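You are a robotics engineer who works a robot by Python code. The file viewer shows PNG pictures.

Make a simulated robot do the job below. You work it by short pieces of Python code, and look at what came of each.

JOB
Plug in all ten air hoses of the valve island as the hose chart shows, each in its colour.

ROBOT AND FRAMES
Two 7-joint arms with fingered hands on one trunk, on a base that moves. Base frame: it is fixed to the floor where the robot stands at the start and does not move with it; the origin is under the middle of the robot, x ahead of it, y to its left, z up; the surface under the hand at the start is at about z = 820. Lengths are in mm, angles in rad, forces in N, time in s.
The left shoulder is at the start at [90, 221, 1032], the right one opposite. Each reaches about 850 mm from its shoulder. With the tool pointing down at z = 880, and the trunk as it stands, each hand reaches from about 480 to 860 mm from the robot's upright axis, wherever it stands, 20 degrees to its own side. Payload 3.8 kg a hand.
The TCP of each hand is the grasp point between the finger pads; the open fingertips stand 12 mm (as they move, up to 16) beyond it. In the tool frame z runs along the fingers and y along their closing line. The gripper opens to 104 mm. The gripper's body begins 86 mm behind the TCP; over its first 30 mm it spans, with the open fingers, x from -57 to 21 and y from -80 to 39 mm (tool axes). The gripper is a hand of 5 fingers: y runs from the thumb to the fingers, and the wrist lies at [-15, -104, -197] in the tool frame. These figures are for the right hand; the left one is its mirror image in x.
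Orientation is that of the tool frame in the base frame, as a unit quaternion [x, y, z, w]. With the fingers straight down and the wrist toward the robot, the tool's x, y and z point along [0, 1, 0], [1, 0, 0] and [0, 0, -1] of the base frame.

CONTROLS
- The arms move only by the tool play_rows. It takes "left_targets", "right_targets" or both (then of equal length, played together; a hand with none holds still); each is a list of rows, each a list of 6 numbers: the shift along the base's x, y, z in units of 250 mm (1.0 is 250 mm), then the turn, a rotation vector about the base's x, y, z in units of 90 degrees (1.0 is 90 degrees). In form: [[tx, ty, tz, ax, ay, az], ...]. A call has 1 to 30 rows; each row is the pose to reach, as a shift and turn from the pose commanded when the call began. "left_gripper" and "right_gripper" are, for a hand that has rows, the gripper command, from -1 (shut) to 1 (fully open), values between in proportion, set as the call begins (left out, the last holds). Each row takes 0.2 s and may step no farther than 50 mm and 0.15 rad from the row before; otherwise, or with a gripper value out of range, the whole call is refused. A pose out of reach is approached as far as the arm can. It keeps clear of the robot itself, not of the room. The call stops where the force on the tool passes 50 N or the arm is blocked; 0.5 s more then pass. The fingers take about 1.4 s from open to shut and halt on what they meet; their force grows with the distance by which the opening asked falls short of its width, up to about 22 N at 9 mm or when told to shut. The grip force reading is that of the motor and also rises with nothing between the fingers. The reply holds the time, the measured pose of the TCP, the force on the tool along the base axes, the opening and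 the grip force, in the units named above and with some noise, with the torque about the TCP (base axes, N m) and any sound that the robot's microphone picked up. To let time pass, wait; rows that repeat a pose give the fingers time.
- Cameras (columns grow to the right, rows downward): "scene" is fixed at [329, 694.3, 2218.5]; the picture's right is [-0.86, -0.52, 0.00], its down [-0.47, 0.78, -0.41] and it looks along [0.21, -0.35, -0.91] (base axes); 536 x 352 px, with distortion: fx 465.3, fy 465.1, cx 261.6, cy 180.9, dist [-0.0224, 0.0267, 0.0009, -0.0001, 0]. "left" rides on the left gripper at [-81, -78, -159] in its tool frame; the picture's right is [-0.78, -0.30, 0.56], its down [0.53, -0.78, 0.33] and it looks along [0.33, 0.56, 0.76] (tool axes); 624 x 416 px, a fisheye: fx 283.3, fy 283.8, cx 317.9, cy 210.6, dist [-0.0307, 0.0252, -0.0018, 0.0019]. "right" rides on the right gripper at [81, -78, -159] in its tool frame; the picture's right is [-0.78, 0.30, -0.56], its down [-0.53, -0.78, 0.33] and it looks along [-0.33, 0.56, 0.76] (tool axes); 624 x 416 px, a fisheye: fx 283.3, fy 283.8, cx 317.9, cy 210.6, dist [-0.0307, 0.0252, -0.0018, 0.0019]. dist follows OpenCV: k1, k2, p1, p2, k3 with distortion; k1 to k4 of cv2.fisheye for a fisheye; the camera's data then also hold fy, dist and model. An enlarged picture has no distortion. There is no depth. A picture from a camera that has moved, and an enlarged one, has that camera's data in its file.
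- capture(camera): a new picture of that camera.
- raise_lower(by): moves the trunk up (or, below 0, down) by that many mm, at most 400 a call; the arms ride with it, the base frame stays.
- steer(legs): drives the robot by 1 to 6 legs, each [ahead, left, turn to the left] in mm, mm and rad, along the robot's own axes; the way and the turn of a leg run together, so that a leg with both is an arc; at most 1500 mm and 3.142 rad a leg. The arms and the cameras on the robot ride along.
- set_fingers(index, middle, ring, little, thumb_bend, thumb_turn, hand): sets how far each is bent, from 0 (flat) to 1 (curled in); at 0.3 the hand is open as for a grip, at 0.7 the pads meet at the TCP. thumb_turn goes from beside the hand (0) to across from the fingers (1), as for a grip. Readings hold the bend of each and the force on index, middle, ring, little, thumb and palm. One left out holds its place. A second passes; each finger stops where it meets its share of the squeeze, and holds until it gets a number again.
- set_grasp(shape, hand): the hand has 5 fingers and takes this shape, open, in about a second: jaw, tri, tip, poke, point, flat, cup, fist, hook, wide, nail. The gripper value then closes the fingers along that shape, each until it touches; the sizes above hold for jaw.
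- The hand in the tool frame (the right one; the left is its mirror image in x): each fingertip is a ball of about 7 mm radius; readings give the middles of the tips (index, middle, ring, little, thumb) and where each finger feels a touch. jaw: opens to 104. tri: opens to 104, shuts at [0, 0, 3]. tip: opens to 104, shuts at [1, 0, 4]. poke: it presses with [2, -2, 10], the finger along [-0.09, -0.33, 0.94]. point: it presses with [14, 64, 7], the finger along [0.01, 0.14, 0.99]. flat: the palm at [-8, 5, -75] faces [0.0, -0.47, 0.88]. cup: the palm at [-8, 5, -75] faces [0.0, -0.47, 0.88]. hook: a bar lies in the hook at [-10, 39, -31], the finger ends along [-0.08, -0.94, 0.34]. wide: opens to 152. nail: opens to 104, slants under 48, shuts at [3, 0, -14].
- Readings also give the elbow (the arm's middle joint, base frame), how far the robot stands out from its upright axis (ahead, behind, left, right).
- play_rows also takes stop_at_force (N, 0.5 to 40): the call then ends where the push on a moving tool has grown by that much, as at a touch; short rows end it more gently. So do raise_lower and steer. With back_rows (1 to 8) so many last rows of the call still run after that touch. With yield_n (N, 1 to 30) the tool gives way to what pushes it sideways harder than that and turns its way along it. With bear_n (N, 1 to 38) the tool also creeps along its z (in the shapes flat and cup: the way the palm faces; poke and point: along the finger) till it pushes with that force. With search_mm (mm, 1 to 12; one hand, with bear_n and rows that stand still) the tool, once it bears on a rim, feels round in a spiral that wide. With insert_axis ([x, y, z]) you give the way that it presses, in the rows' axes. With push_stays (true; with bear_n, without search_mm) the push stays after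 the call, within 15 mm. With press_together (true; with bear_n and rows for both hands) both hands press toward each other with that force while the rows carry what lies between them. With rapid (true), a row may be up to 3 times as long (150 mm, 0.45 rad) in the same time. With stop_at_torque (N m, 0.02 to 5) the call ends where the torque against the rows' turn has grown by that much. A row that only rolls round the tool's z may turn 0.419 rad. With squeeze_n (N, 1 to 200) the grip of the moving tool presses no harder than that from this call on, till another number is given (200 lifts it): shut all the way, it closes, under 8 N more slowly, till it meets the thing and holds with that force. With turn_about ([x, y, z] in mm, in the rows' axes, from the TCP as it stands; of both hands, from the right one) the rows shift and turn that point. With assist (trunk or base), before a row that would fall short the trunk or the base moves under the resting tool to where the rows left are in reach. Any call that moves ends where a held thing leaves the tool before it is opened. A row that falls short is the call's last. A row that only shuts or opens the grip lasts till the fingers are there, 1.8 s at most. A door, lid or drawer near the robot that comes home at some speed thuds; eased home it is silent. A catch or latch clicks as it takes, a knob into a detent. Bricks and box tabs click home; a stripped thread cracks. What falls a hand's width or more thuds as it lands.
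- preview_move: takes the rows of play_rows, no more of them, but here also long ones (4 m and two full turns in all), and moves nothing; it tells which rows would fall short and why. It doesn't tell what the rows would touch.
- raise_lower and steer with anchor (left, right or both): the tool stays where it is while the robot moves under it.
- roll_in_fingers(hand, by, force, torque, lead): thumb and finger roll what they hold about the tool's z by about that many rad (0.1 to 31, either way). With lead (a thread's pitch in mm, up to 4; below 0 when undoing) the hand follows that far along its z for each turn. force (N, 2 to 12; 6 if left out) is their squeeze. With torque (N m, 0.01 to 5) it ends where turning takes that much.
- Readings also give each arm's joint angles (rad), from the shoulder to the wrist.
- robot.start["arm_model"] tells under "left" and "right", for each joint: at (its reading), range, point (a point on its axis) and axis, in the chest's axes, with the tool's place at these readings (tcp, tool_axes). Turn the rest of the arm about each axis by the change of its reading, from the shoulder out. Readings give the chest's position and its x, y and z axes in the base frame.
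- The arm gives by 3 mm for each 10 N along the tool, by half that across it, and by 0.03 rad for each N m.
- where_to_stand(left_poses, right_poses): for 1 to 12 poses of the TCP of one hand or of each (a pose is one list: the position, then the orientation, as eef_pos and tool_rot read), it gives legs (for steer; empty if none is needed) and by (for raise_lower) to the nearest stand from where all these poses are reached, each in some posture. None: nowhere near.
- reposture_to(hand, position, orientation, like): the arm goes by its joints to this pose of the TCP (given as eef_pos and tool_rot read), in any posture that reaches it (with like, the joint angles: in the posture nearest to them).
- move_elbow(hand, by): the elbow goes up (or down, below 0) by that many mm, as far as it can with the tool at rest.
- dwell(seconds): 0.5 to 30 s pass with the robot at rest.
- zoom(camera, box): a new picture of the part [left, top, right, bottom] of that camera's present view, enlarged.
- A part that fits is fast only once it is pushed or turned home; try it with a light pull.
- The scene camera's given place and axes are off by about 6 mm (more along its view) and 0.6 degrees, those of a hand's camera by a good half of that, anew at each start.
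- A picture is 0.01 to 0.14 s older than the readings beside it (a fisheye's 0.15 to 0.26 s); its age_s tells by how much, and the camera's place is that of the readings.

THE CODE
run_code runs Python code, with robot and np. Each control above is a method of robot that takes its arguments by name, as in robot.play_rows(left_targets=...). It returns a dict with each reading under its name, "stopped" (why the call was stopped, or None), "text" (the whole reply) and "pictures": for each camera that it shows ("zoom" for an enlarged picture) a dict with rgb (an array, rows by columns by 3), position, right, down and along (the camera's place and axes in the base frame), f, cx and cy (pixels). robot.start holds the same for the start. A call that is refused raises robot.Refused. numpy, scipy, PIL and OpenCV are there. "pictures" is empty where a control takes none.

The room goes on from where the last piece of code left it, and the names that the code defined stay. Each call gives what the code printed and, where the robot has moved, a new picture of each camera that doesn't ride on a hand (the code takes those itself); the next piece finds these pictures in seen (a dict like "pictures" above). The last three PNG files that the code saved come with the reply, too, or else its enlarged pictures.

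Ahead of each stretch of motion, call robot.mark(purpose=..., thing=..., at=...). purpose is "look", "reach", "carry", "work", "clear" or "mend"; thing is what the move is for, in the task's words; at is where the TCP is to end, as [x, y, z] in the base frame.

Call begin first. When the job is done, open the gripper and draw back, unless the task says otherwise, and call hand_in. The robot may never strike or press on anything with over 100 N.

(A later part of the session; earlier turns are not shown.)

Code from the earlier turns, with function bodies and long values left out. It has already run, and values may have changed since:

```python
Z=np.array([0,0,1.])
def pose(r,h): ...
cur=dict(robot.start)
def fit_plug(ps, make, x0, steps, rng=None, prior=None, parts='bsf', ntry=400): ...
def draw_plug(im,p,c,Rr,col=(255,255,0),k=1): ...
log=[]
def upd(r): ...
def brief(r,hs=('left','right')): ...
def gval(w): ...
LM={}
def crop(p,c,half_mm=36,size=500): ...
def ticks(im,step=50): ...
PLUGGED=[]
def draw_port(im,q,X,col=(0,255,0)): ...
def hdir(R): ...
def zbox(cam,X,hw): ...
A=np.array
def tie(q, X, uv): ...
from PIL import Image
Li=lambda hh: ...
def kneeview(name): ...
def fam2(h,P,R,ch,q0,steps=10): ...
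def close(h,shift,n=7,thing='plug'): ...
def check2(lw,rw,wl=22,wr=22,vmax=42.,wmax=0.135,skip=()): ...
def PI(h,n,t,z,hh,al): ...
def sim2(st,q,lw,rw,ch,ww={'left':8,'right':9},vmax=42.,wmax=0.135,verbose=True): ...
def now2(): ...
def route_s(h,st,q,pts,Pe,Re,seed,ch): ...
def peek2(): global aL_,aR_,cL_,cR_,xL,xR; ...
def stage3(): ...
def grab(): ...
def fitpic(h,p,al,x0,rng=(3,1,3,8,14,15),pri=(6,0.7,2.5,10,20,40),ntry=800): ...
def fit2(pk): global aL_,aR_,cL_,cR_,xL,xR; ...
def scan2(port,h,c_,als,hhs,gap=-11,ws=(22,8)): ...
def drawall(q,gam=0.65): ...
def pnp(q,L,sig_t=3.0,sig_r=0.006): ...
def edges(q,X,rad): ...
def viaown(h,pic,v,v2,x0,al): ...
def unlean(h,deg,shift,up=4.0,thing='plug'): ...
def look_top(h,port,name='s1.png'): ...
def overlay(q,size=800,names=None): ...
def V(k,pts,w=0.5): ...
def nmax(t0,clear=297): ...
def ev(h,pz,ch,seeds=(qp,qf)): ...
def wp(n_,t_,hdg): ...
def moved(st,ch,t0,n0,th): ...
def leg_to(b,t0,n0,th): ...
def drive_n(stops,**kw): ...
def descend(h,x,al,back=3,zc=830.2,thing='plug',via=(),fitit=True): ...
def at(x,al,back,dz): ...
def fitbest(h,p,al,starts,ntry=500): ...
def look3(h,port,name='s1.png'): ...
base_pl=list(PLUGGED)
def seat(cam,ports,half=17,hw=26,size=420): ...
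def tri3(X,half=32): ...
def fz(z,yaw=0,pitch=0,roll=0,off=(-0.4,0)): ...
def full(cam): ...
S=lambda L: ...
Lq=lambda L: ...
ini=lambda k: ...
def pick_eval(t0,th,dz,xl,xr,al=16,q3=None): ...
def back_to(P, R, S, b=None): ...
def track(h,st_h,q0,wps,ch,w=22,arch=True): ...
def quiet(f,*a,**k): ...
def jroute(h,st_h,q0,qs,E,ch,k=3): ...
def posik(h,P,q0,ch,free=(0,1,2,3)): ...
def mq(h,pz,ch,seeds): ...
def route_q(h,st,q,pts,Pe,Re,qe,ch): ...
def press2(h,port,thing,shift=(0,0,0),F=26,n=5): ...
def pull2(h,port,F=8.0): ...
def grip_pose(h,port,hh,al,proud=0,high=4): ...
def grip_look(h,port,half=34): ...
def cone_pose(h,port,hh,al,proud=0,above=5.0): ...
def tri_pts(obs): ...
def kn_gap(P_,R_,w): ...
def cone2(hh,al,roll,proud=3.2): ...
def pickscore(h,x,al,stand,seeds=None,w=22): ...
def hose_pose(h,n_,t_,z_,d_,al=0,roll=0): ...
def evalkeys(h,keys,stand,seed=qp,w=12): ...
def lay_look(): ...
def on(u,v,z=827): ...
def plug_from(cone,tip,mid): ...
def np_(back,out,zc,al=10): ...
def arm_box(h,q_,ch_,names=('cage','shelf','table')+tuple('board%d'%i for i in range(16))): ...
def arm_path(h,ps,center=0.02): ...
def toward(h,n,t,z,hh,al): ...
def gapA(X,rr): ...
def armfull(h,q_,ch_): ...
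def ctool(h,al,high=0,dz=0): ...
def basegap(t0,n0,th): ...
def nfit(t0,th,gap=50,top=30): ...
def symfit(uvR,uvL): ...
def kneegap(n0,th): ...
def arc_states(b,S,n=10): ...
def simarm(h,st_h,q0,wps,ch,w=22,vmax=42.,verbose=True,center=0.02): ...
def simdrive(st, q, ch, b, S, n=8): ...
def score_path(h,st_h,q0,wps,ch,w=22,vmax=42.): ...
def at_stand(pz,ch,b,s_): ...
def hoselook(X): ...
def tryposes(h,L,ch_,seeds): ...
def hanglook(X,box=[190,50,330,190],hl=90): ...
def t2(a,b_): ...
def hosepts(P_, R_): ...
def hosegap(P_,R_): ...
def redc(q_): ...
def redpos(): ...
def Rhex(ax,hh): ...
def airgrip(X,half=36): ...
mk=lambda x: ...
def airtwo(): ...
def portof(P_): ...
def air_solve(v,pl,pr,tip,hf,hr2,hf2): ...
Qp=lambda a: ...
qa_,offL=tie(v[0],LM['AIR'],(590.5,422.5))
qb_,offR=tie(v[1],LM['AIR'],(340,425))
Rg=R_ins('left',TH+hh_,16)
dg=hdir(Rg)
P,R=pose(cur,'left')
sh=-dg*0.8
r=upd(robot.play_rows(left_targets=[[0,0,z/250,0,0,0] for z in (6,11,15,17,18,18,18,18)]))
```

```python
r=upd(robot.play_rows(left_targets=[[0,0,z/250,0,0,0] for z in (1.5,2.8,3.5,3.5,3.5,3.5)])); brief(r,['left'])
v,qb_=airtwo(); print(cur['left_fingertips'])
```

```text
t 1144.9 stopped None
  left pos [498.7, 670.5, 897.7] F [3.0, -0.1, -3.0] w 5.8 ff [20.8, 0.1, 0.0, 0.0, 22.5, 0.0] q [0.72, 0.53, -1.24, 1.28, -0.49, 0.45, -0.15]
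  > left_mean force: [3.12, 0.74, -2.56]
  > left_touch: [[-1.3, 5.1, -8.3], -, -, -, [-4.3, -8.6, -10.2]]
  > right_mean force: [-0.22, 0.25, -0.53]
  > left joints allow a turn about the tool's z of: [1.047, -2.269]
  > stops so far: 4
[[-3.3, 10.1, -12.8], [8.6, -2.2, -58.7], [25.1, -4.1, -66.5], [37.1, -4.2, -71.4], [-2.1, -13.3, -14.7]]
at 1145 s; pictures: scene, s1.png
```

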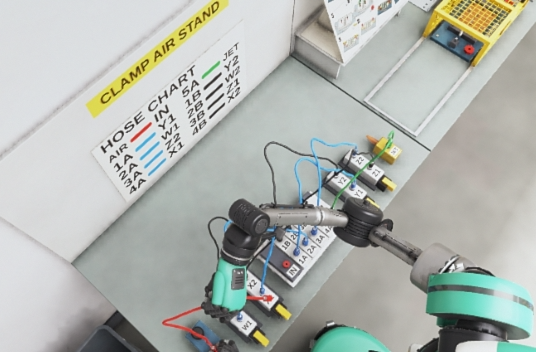

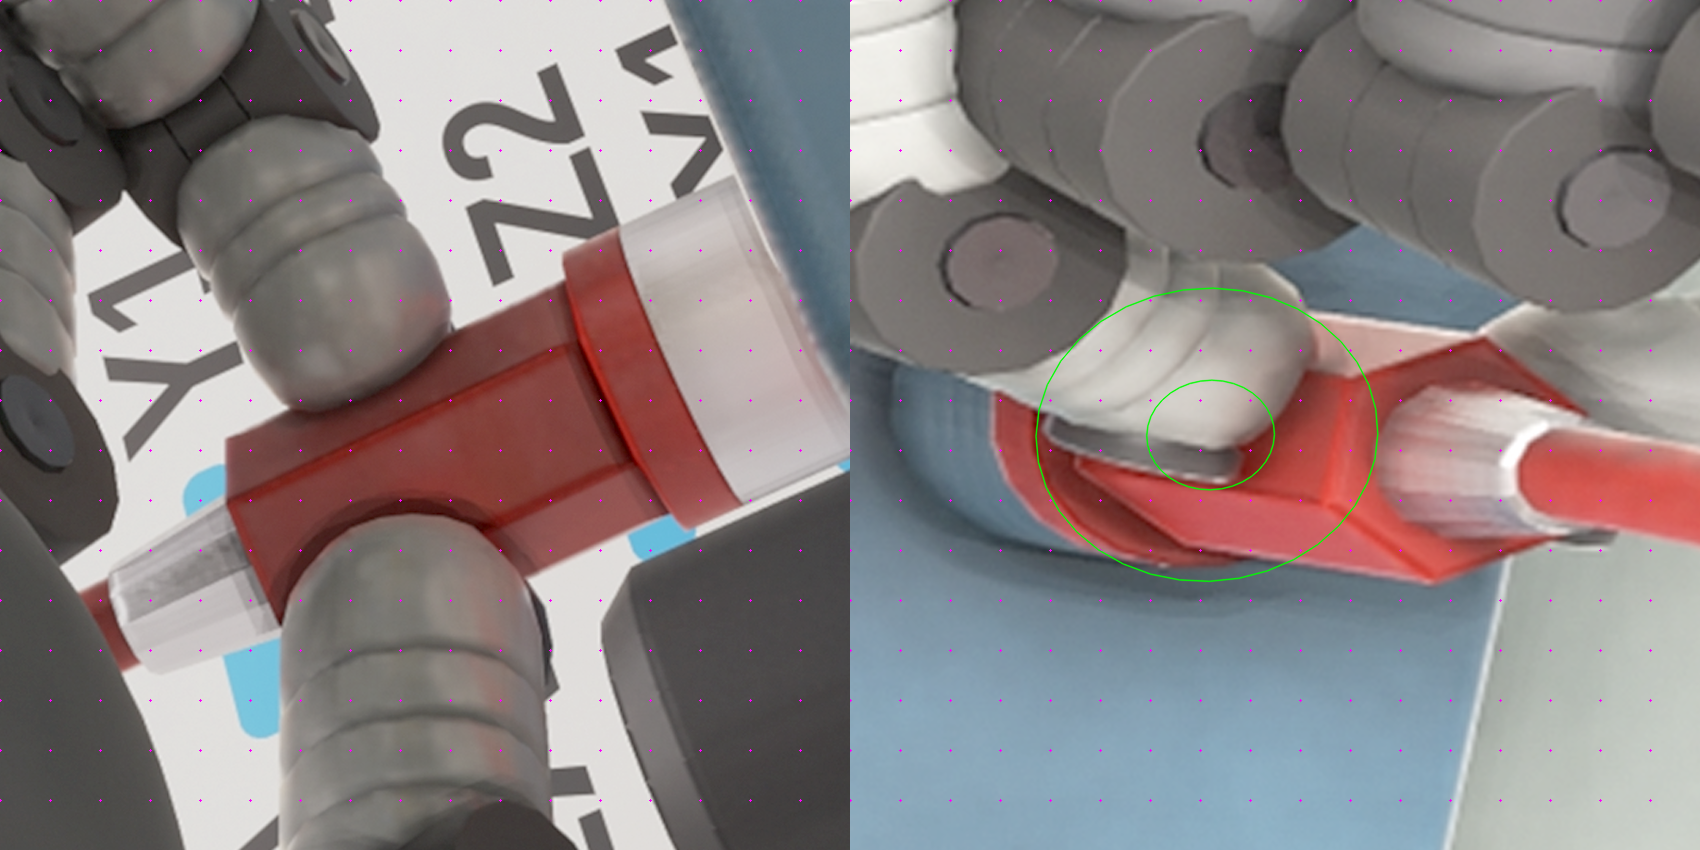

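```python
r=upd(robot.play_rows(left_targets=[[-x_/250,0,z/250,0,0,0] for x_,z in ((-0.3,1),(-0.5,1.8),(-0.5,1.8),(-0.5,1.8),(-0.5,1.8))])); brief(r,['left'])
v,qb_=airtwo(); print(cur['left_fingertips'],cur['left_torque'])
```

```text
t 1146.0 stopped None
  left pos [499.0, 670.5, 899.3] F [3.2, 0.6, -3.4] w 5.8 ff [21.8, 0.1, 0.0, 0.0, 23.4, 0.0] q [0.72, 0.53, -1.24, 1.29, -0.49, 0.45, -0.14]
  > left_mean force: [3.02, 0.42, -3.94]
  > left_touch: [[-1.4, 5.7, -8.1], -, -, -, [-3.8, -8.9, -8.7]]
  > right_mean force: [0.01, -0.06, -0.44]
  > left joints allow a turn about the tool's z of: [1.047, -2.269]
  > stops so far: 4
[[-2.8, 10.7, -11.6], [8.6, -2.2, -58.7], [25.1, -4.1, -66.5], [37.1, -4.2, -71.4], [-1.8, -13.4, -15.0]] [-0.03, -0.15, -0.01]
at 1146 s; pictures: scene, s1.png
```

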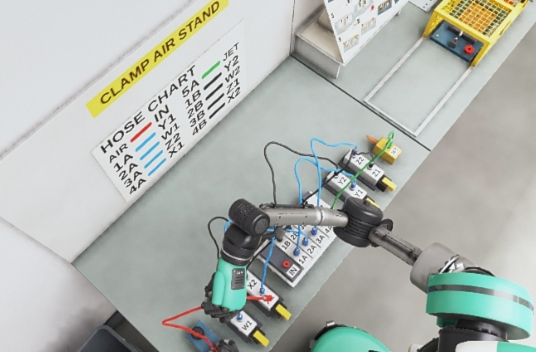

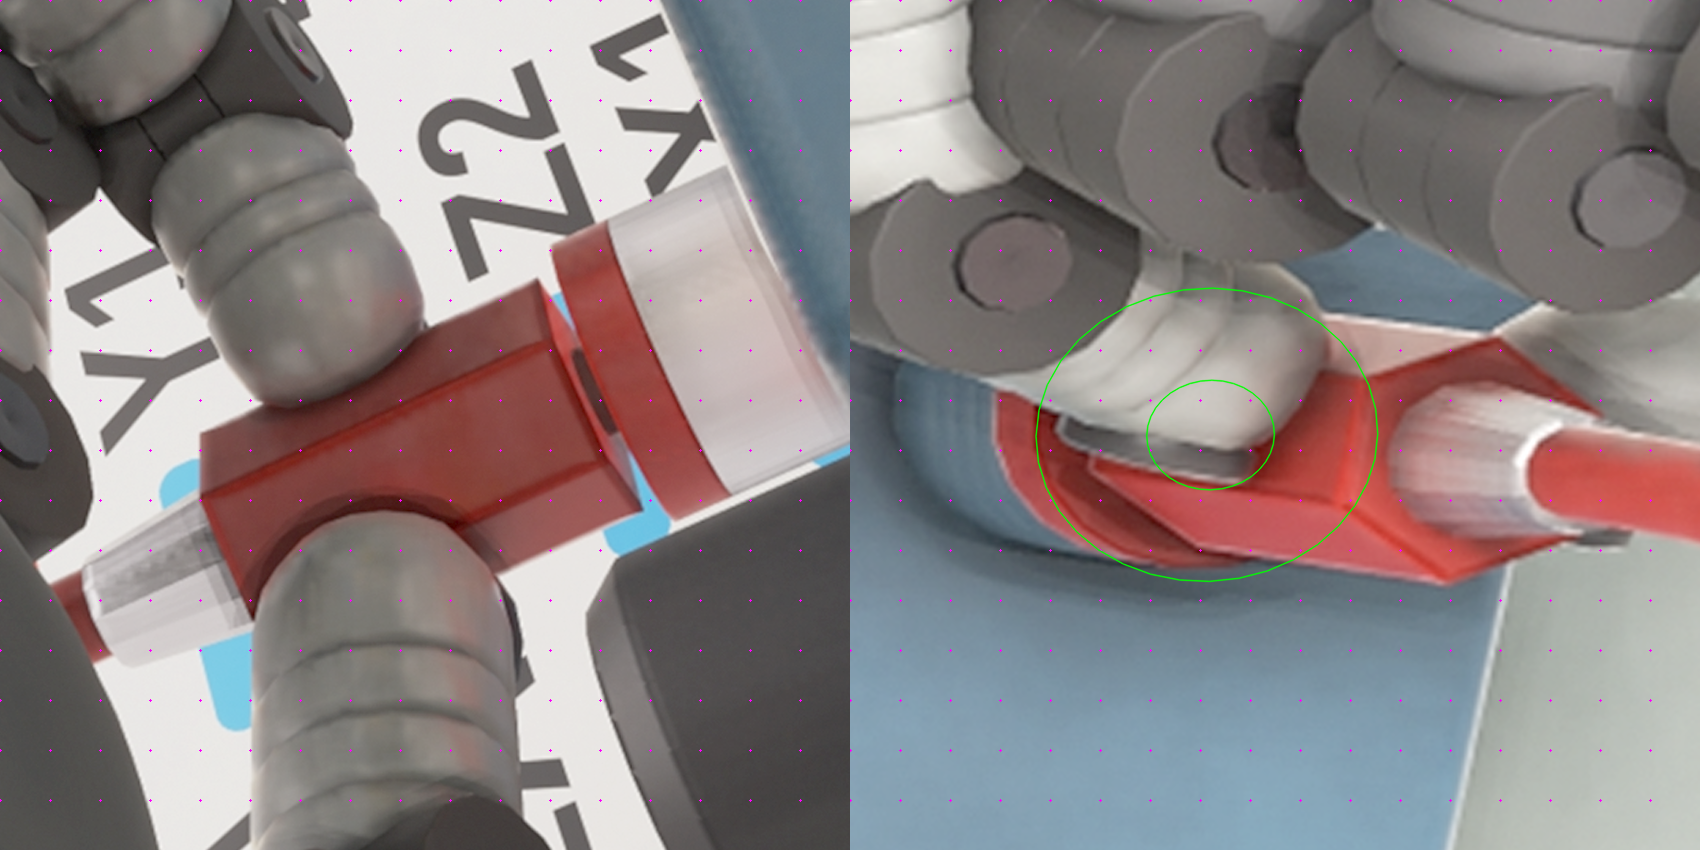

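```python
robot.mark(purpose='work',thing='press red hose plug home in AIR',at=[float(v_) for v_ in A(cur['left_eef_pos'])+[0,0,-6]])
r=upd(robot.play_rows(left_targets=[[0,0,0,0,0,0]]*8,bear_n=20,insert_axis=[0,0,-1])); brief(r,['left'])
v,qb_=airtwo(); print(cur['left_fingertips'])
```

```text
t 1147.9 stopped None
  left pos [498.9, 669.3, 890.3] F [0.1, 1.6, 18.2] w 5.7 ff [22.9, 0.0, 0.0, 0.0, 25.4, 0.0] q [0.7, 0.49, -1.21, 1.23, -0.48, 0.48, -0.19]
  > left_mean force: [-0.15, 2.19, 10.44]
  > left_touch: [[0.2, 6.1, -8.2], -, -, -, [3.3, -6.6, -11.1]]
  > right_mean force: [-0.03, 0.18, -0.6]
  > left joints allow a turn about the tool's z of: [1.047, -2.269]
  > stops so far: 4
[[-2.2, 11.3, -12.5], [8.6, -2.2, -58.7], [25.1, -4.1, -66.5], [37.1, -4.2, -71.4], [6.0, -10.2, -17.3]]
at 1148 s; pictures: scene, s1.png
```

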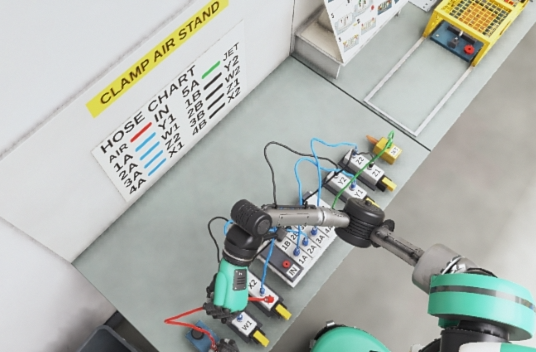

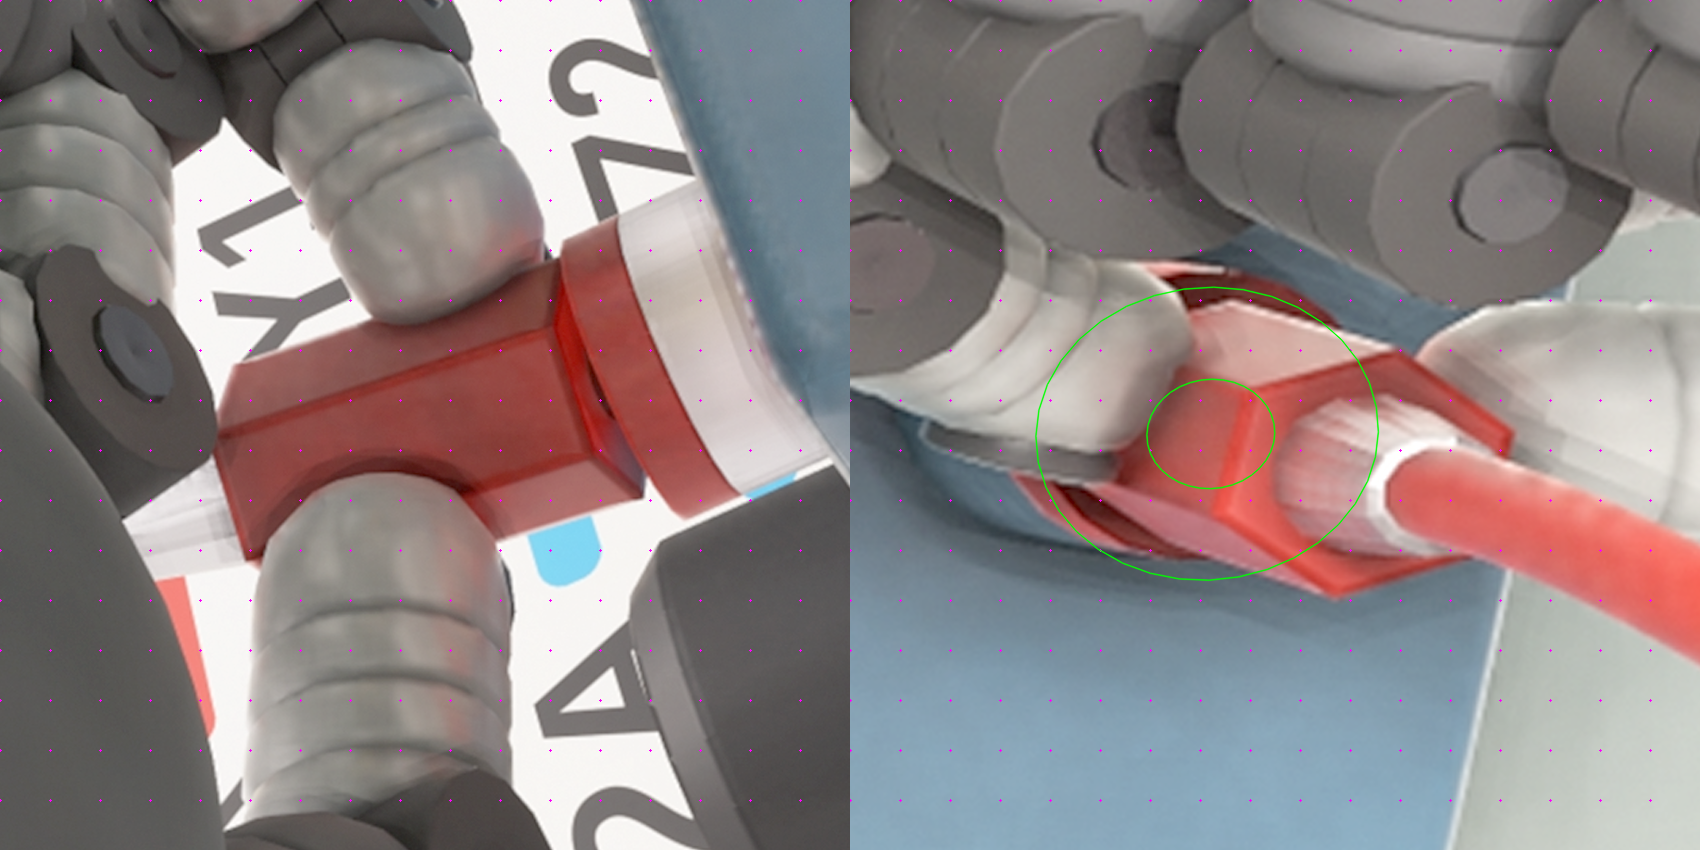

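```python
P,R=pose(cur,'left'); d=hdir(R); lft=np.cross(Z,d); sh=lft*3.2-d*1.3
r=upd(robot.play_rows(left_targets=[[sh[0]*s/250,sh[1]*s/250,0,0,0,0] for s in (0.3,0.6,0.85,1,1,1,1)],bear_n=18,insert_axis=[0,0,-1])); brief(r,['left'])
v,qb_=airtwo(); print(cur['left_fingertips'],cur['left_torque'])
```

```text
t 1149.5 stopped None
  left pos [497.9, 671.0, 891.5] F [-0.8, 0.7, 18.3] w 6.4 ff [23.3, 0.1, 0.0, 0.0, 25.3, 0.0] q [0.7, 0.49, -1.2, 1.23, -0.48, 0.49, -0.2]
  > left_mean force: [-0.03, -0.57, 17.46]
  > left_touch: [[-0.6, 6.9, -9.2], -, -, -, [2.4, -7.0, -11.1]]
  > right_mean force: [0.15, 0.16, -0.66]
  > left joints allow a turn about the tool's z of: [1.047, -2.269]
  > stops so far: 4
[[-2.2, 11.3, -12.5], [8.6, -2.2, -58.7], [25.1, -4.1, -66.5], [37.1, -4.2, -71.4], [2.7, -11.5, -15.8]] [-0.01, 0.19, 0.03]
at 1150 s; pictures: scene, s1.png
```

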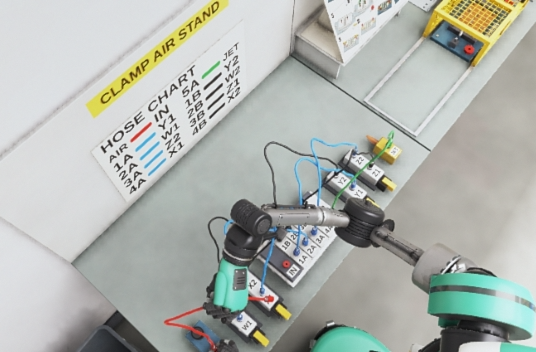

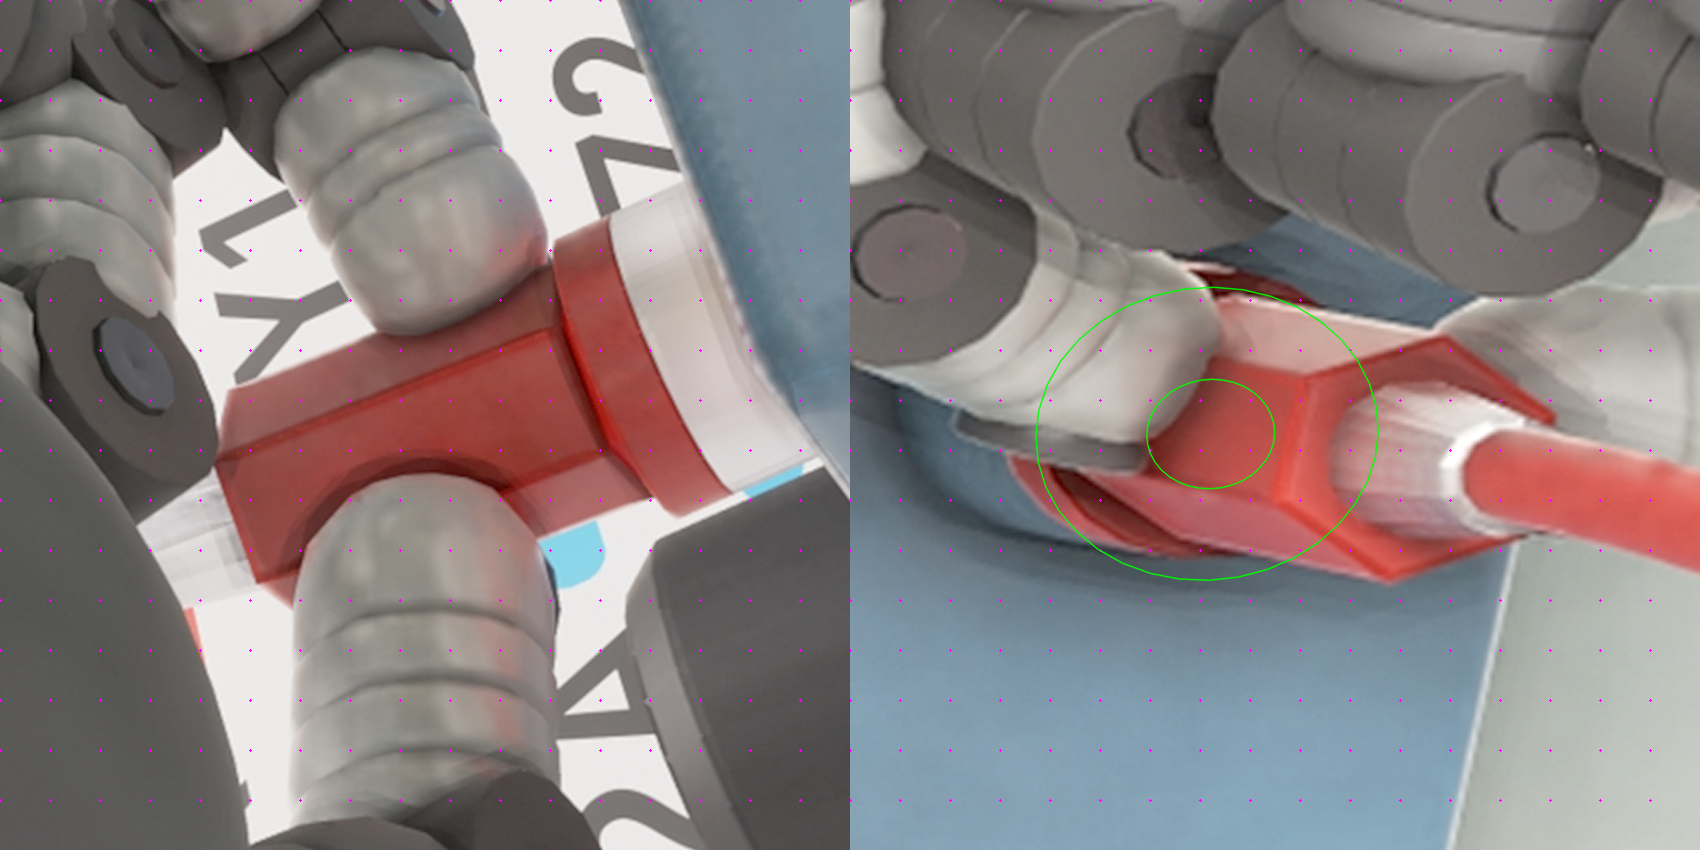

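```python
sh=lft*1.8-d*0.3
r=upd(robot.play_rows(left_targets=[[sh[0]*s/250,sh[1]*s/250,0,0,0,0] for s in (0.5,1,1,1)],bear_n=22,insert_axis=[0,0,-1])); brief(r,['left'])
f0=cur['left_ft_force'][2]; up=f0*0.68
robot.mark(purpose='clear',thing='plug in AIR',at=[float(v_) for v_ in A(cur['left_eef_pos'])-d*40+[0,0,30]])
r=upd(robot.play_rows(left_targets=[[0,0,up*s/250,0,0,0] for s in (0.4,0.75,1)])); brief(r,['left'])
r=upd(robot.play_rows(left_targets=[[0,0,z/250,0,0,0] for z in (0,0,1)],left_gripper=gval(24))); brief(r,['left'])
v,qb_=airtwo()
```

```text
t 1150.5 stopped None
  left pos [498.3, 671.5, 890.9] F [-1.2, 0.2, 19.8] w 6.2 ff [23.5, 0.1, 0.0, 0.0, 24.1, 0.1] q [0.69, 0.49, -1.2, 1.22, -0.48, 0.5, -0.2]
  > left_mean force: [-0.85, -0.31, 20.13]
  > left_touch: [[-1.3, 6.8, -8.7], -, -, -, [2.6, -7.5, -10.9]]
  > right_mean force: [-0.45, -0.19, -0.37]
  > left joints allow a turn about the tool's z of: [1.047, -2.443]
  > stops so far: 4
t 1151.4 stopped None
  left pos [499.1, 673.1, 891.2] F [1.3, -3.6, -0.8] w 6.3 ff [21.7, 0.0, 0.0, 0.1, 19.3, 0.1] q [0.7, 0.51, -1.22, 1.25, -0.48, 0.47, -0.18]
  > left_touch: [[-1.5, 6.8, -9.2], -, -, -, [0.8, -6.8, -10.3]]
  > left joints allow a turn about the tool's z of: [1.047, -2.269]
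  > stops so far: 4
t 1153.3 stopped None
  left pos [498.2, 674.3, 891.5] F [-0.8, 0.2, -0.6] w 24.3 ff [0.0, 0.0, 0.0, 0.0, 0.0, 0.0] q [0.7, 0.52, -1.22, 1.25, -0.48, 0.47, -0.18]
  > left joints allow a turn about the tool's z of: [1.047, -2.269]
  > stops so far: 4
at 1153 s; pictures: scene, s1.png
```

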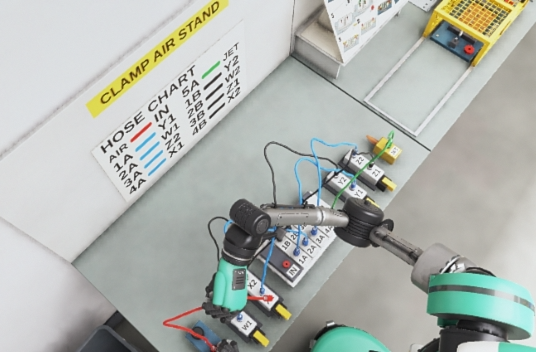

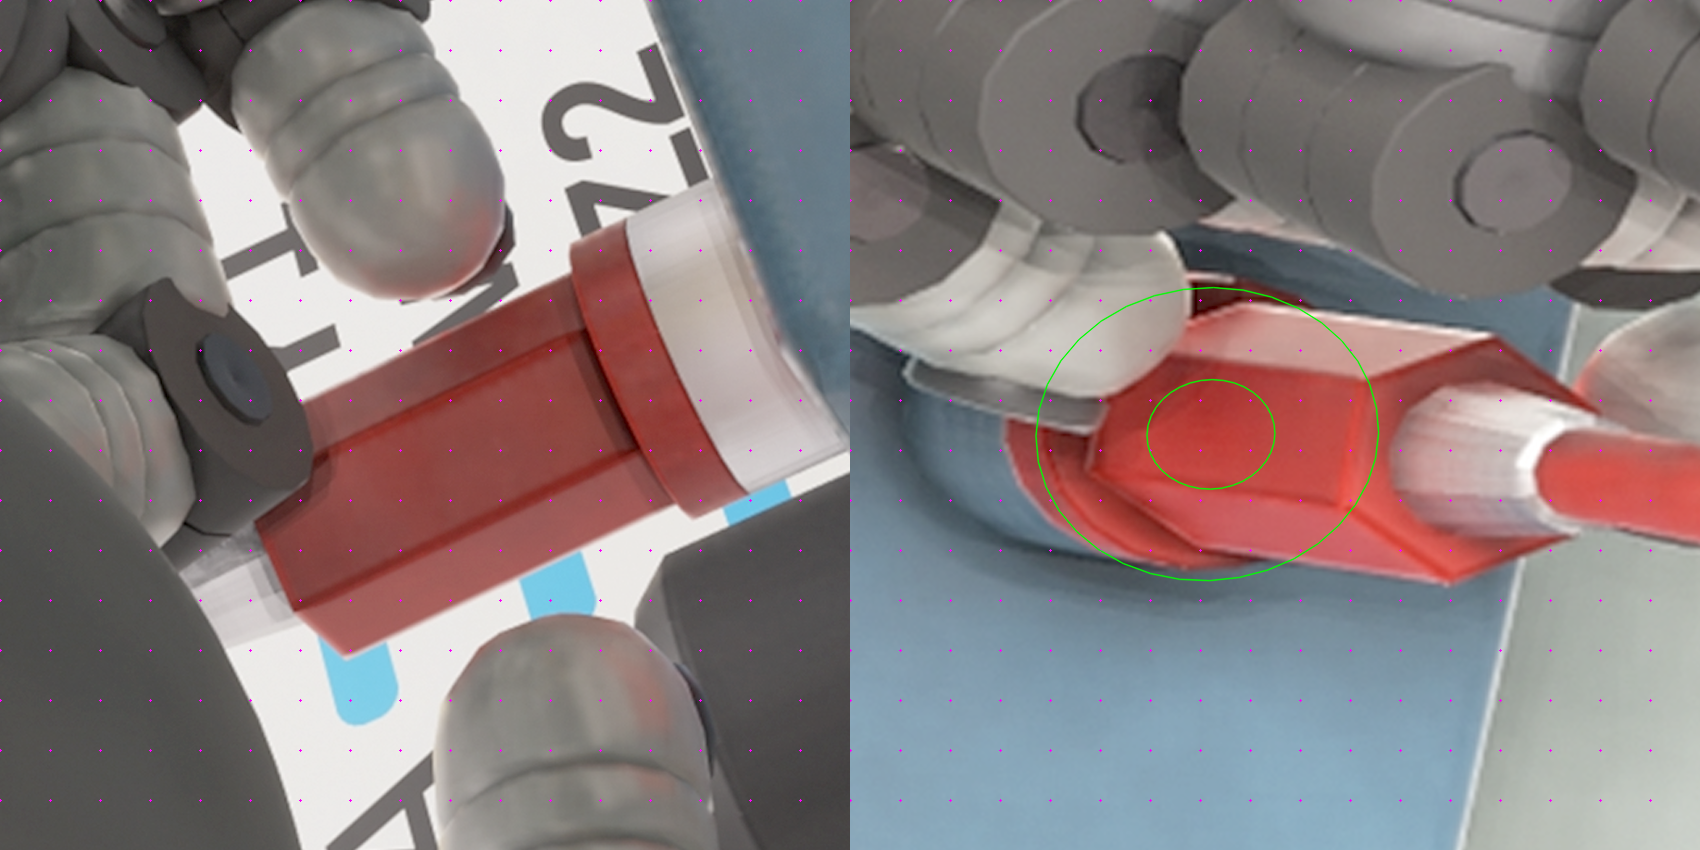

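```python
for p_ in ('AIR',):
    if p_ not in PLUGGED: PLUGGED.append(p_)
    if p_ not in base_pl: base_pl.append(p_)
a=seat('left',['W1','W2','X1','X2'],half=18,hw=26,size=440); b_=seat('right',['W1','W2','X1','X2'],half=18,hw=22,size=440)
Image.fromarray(np.vstack([a,b_])).save('s1.png')
for j in range(351,369):
    r_=log[j]
    for h in ('left','right'):
        k_,dd=portof(r_[h+'_eef_pos'])
        if dd<30 and r_[h+'_eef_pos'][2]<935: print(j,r_['time'],h,k_,r_[h+'_eef_pos'],r_[h+'_gripper_width'],r_[h+'_ft_force'],r_['heard'])
```

```text
Traceback (most recent call last):
  File "code724", line 10, in <module>
    if dd<30 and r_[h+'_eef_pos'][2]<935: print(j,r_['time'],h,k_,r_[h+'_eef_pos'],r_[h+'_gripper_width'],r_[h+'_ft_force'],r_['heard'])
                                                                                                                            ~~^^^^^^^^^
KeyError: 'heard'
at 1153 s; pictures: s1.png
```

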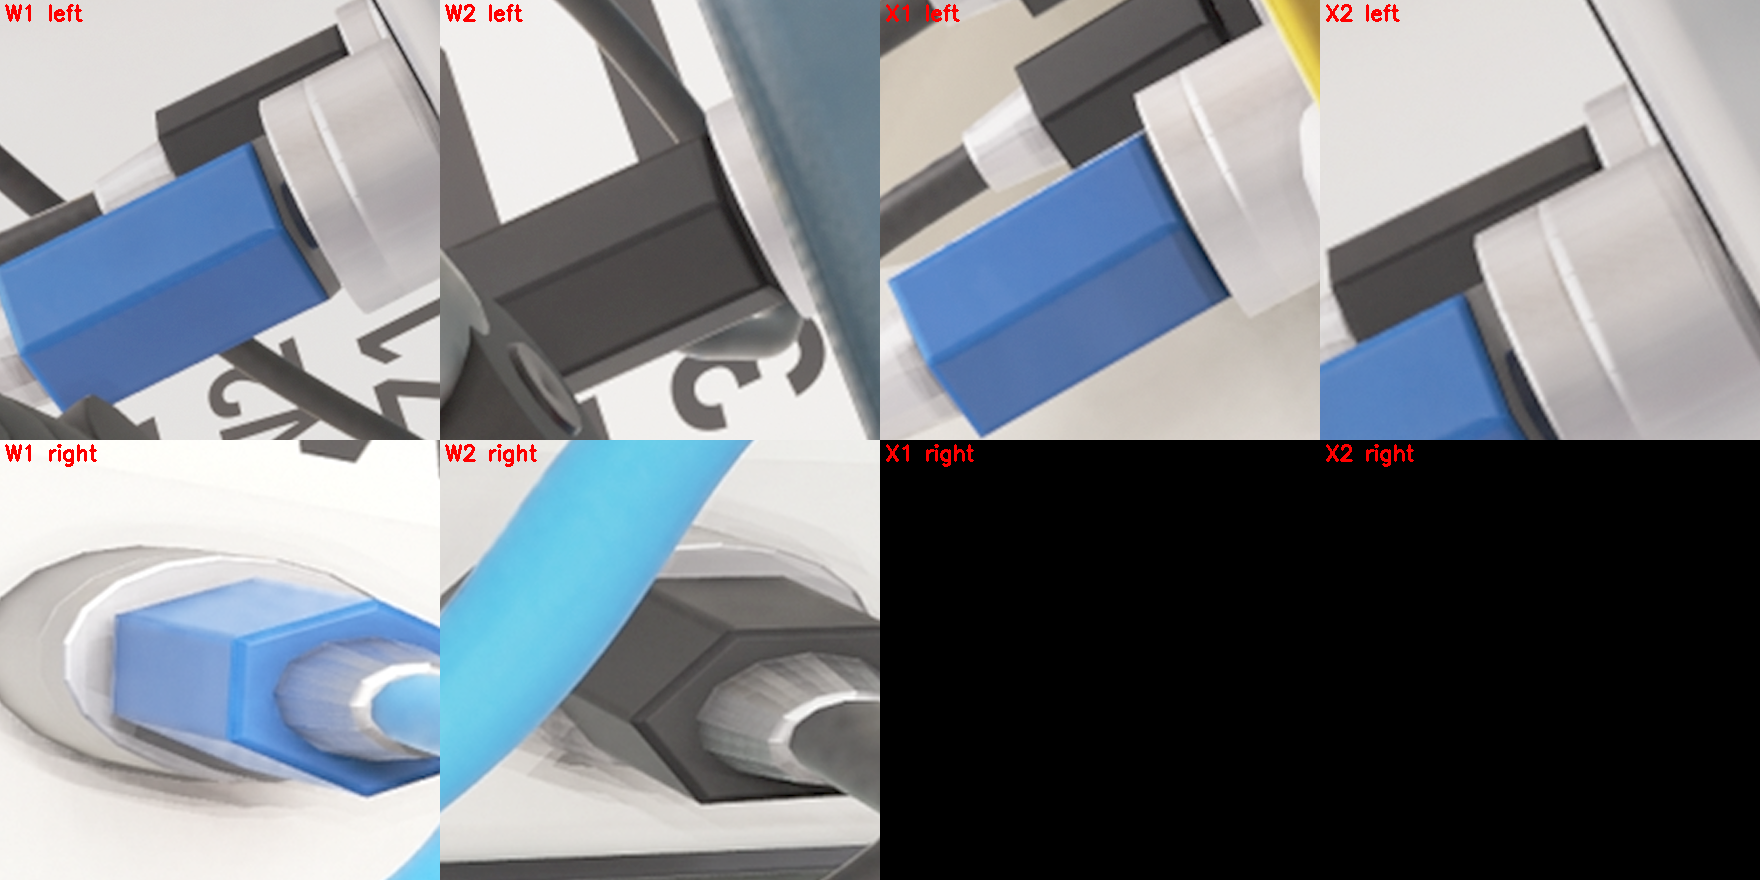

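```python
for j in range(351,369):
    r_=log[j]
    for h in ('left','right'):
        k_,dd=portof(r_[h+'_eef_pos'])
        if dd<30 and r_[h+'_eef_pos'][2]<935: print(j,r_['time'],h,k_,r_[h+'_eef_pos'],r_[h+'_gripper_width'],r_[h+'_ft_force'],r_.get('heard'))
X=LM['W1']+[0,0,12]; v=[crop(zbox('left',X,45),X,27,850),crop(zbox('right',X,30),X,27,850)]
ims=[ticks((255*(q_['rgb']/255.)**0.9).astype(np.uint8)) for q_ in v]
for im,q_ in zip(ims,v): draw_port(im,q_,LM['W1'])
Image.fromarray(np.hstack(ims)).save('s1.png')
```

```text
366 878.2 left X1 [464.5, 470.9, 926.1] 8.1 [0.2, -0.2, -0.5] None
366 878.2 right 4A [414.0, 204.6, 922.7] 8.1 [-0.5, -0.3, 0.4] None
367 879.5 left X1 [464.4, 471.9, 926.6] 8.1 [0.4, 0.2, -0.8] None
367 879.5 right 4A [416.6, 206.7, 913.5] 8.1 [0.0, 1.2, -0.8] None
368 880.9 left X1 [464.0, 472.2, 926.7] 8.1 [-0.1, 0.2, -0.7] None
368 880.9 right 4A [415.8, 207.4, 904.8] 8.1 [1.8, 3.9, 4.9] None
at 1153 s; pictures: s1.png
```

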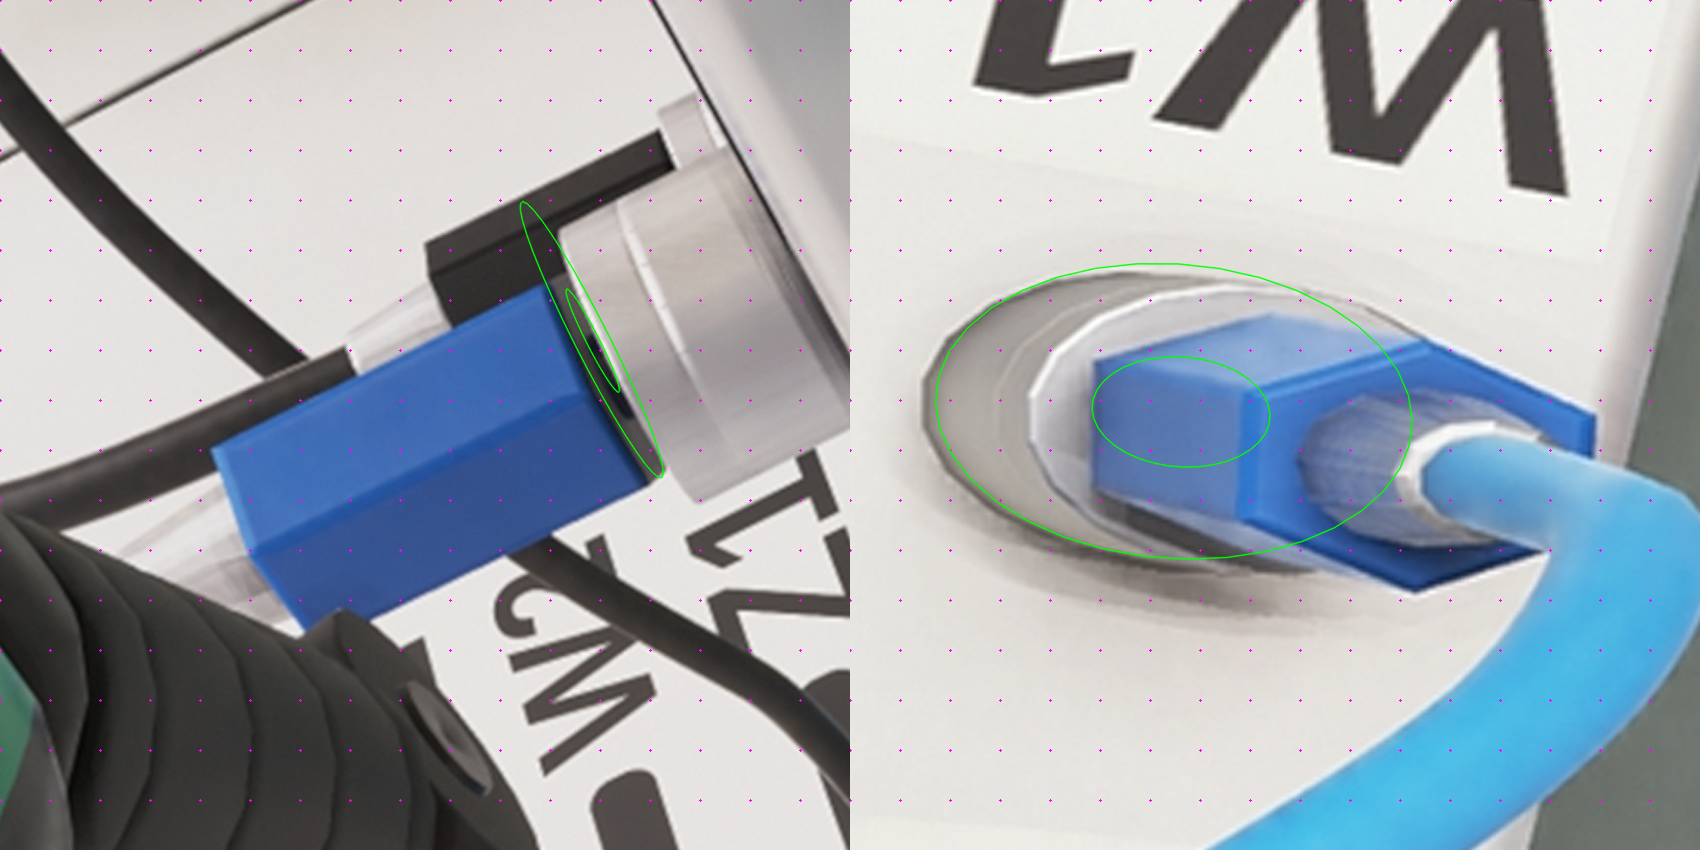

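```python
qa_,oL=tie(v[0],LM['W1'],(630,368)); qb_,oR=tie(v[1],LM['W1'],(424,433)); print(oL.round(1),oR.round(1))
best=None
for hh in (-25,-10,5):
    R0=Rhex(-Z,hh); c0=LM['W1']+[0,0,14]
    x,s=fit_plug([qa_,qb_],mk,np.zeros(6),[.4,.4,.5,1,1,2],rng=(1.5,1.5,2,5,5,9),prior=lambda x:0.002*((x/A([1,1,3,4,4,15]))**2).sum(),ntry=700)
    if best is None or s>best[0]: best=(s,hh+x[5],x,mk(x))
print(best[:3]); c2_,R2_=best[3]
ims=[]
for q2 in (qa_,qb_):
    im=q2['rgb'].copy(); draw_plug(im,q2,c2_,R2_); draw_port(im,q2,LM['W1']); ims.append(im)
Image.fromarray(np.hstack(ims)).save('s1.png')
# where the hand stood relative to AIR in the good grip
print('AIR good grip TCP-LM',(A([498.9,670.8,904.1])-LM['AIR']).round(1),' offs',offL.round(1),offR.round(1))
for j in range(376,420):
    r_=log[j]
    for h in ('left','right'):
        k_,dd=portof(r_[h+'_eef_pos'])
        if dd<30 and r_[h+'_eef_pos'][2]<935 and k_[0]=='W': print(j,r_['time'],h,k_,r_[h+'_eef_pos'],r_[h+'_gripper_width'],r_[h+'_ft_force'],r_.get('heard'))
```

```text
[-2.3 -1.1  1.3] [-1.1 -3.4 -1.1]
(np.float64(0.2898236285496145), np.float64(7.096421888656076), array([ 0.29249869, -1.24381726, -0.39999344,  2.6947407 ,  0.73910043,
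        2.09642189]))
AIR good grip TCP-LM [ 8.4  0.1 20.5]  offs [-1.5 -2.2 -1.3] [-1.  -1.5 -0.9]
377 893.6 left W1 [465.9, 568.8, 904.2] 29.0 [-0.1, 0.4, 0.2] None
378 894.9 left W1 [485.4, 565.3, 897.0] 29.0 [-0.5, -0.4, -0.4] None
379 896.8 left W1 [484.8, 562.3, 900.3] 11.7 [-0.5, -3.4, 1.9] None
380 898.5 left W1 [485.9, 564.5, 891.3] 11.8 [-1.0, 0.7, 18.9] None
381 899.6 left W1 [485.4, 566.3, 893.7] 10.8 [-0.9, 0.2, -4.3] None
382 902.5 left W2 [535.7, 572.0, 915.5] 19.2 [-3.2, 6.1, 1.3] None
383 904.9 left W2 [542.7, 555.0, 909.4] 12.0 [0.1, 0.4, 0.2] None
384 906.3 left W2 [544.7, 548.5, 910.0] 12.6 [-0.8, 2.1, 0.7] None
385 908.1 left W2 [547.6, 547.9, 910.5] 1.8 [0.7, 3.2, 0.8] None
386 909.6 left W2 [546.6, 543.1, 906.9] 2.4 [-0.7, -1.3, 22.5] None
387 911.1 left W2 [545.4, 546.5, 906.9] 0.6 [-0.8, -1.2, 0.8] None
388 912.6 left W2 [546.9, 545.8, 909.5] 0.0 [-1.9, -0.6, 0.6] None
389 913.5 left W2 [546.4, 545.1, 912.3] 0.0 [-2.5, 0.3, -6.1] None
390 914.8 left W2 [545.2, 544.6, 907.3] 0.9 [0.1, -0.6, 22.4] None
at 1153 s; pictures: s1.png
```

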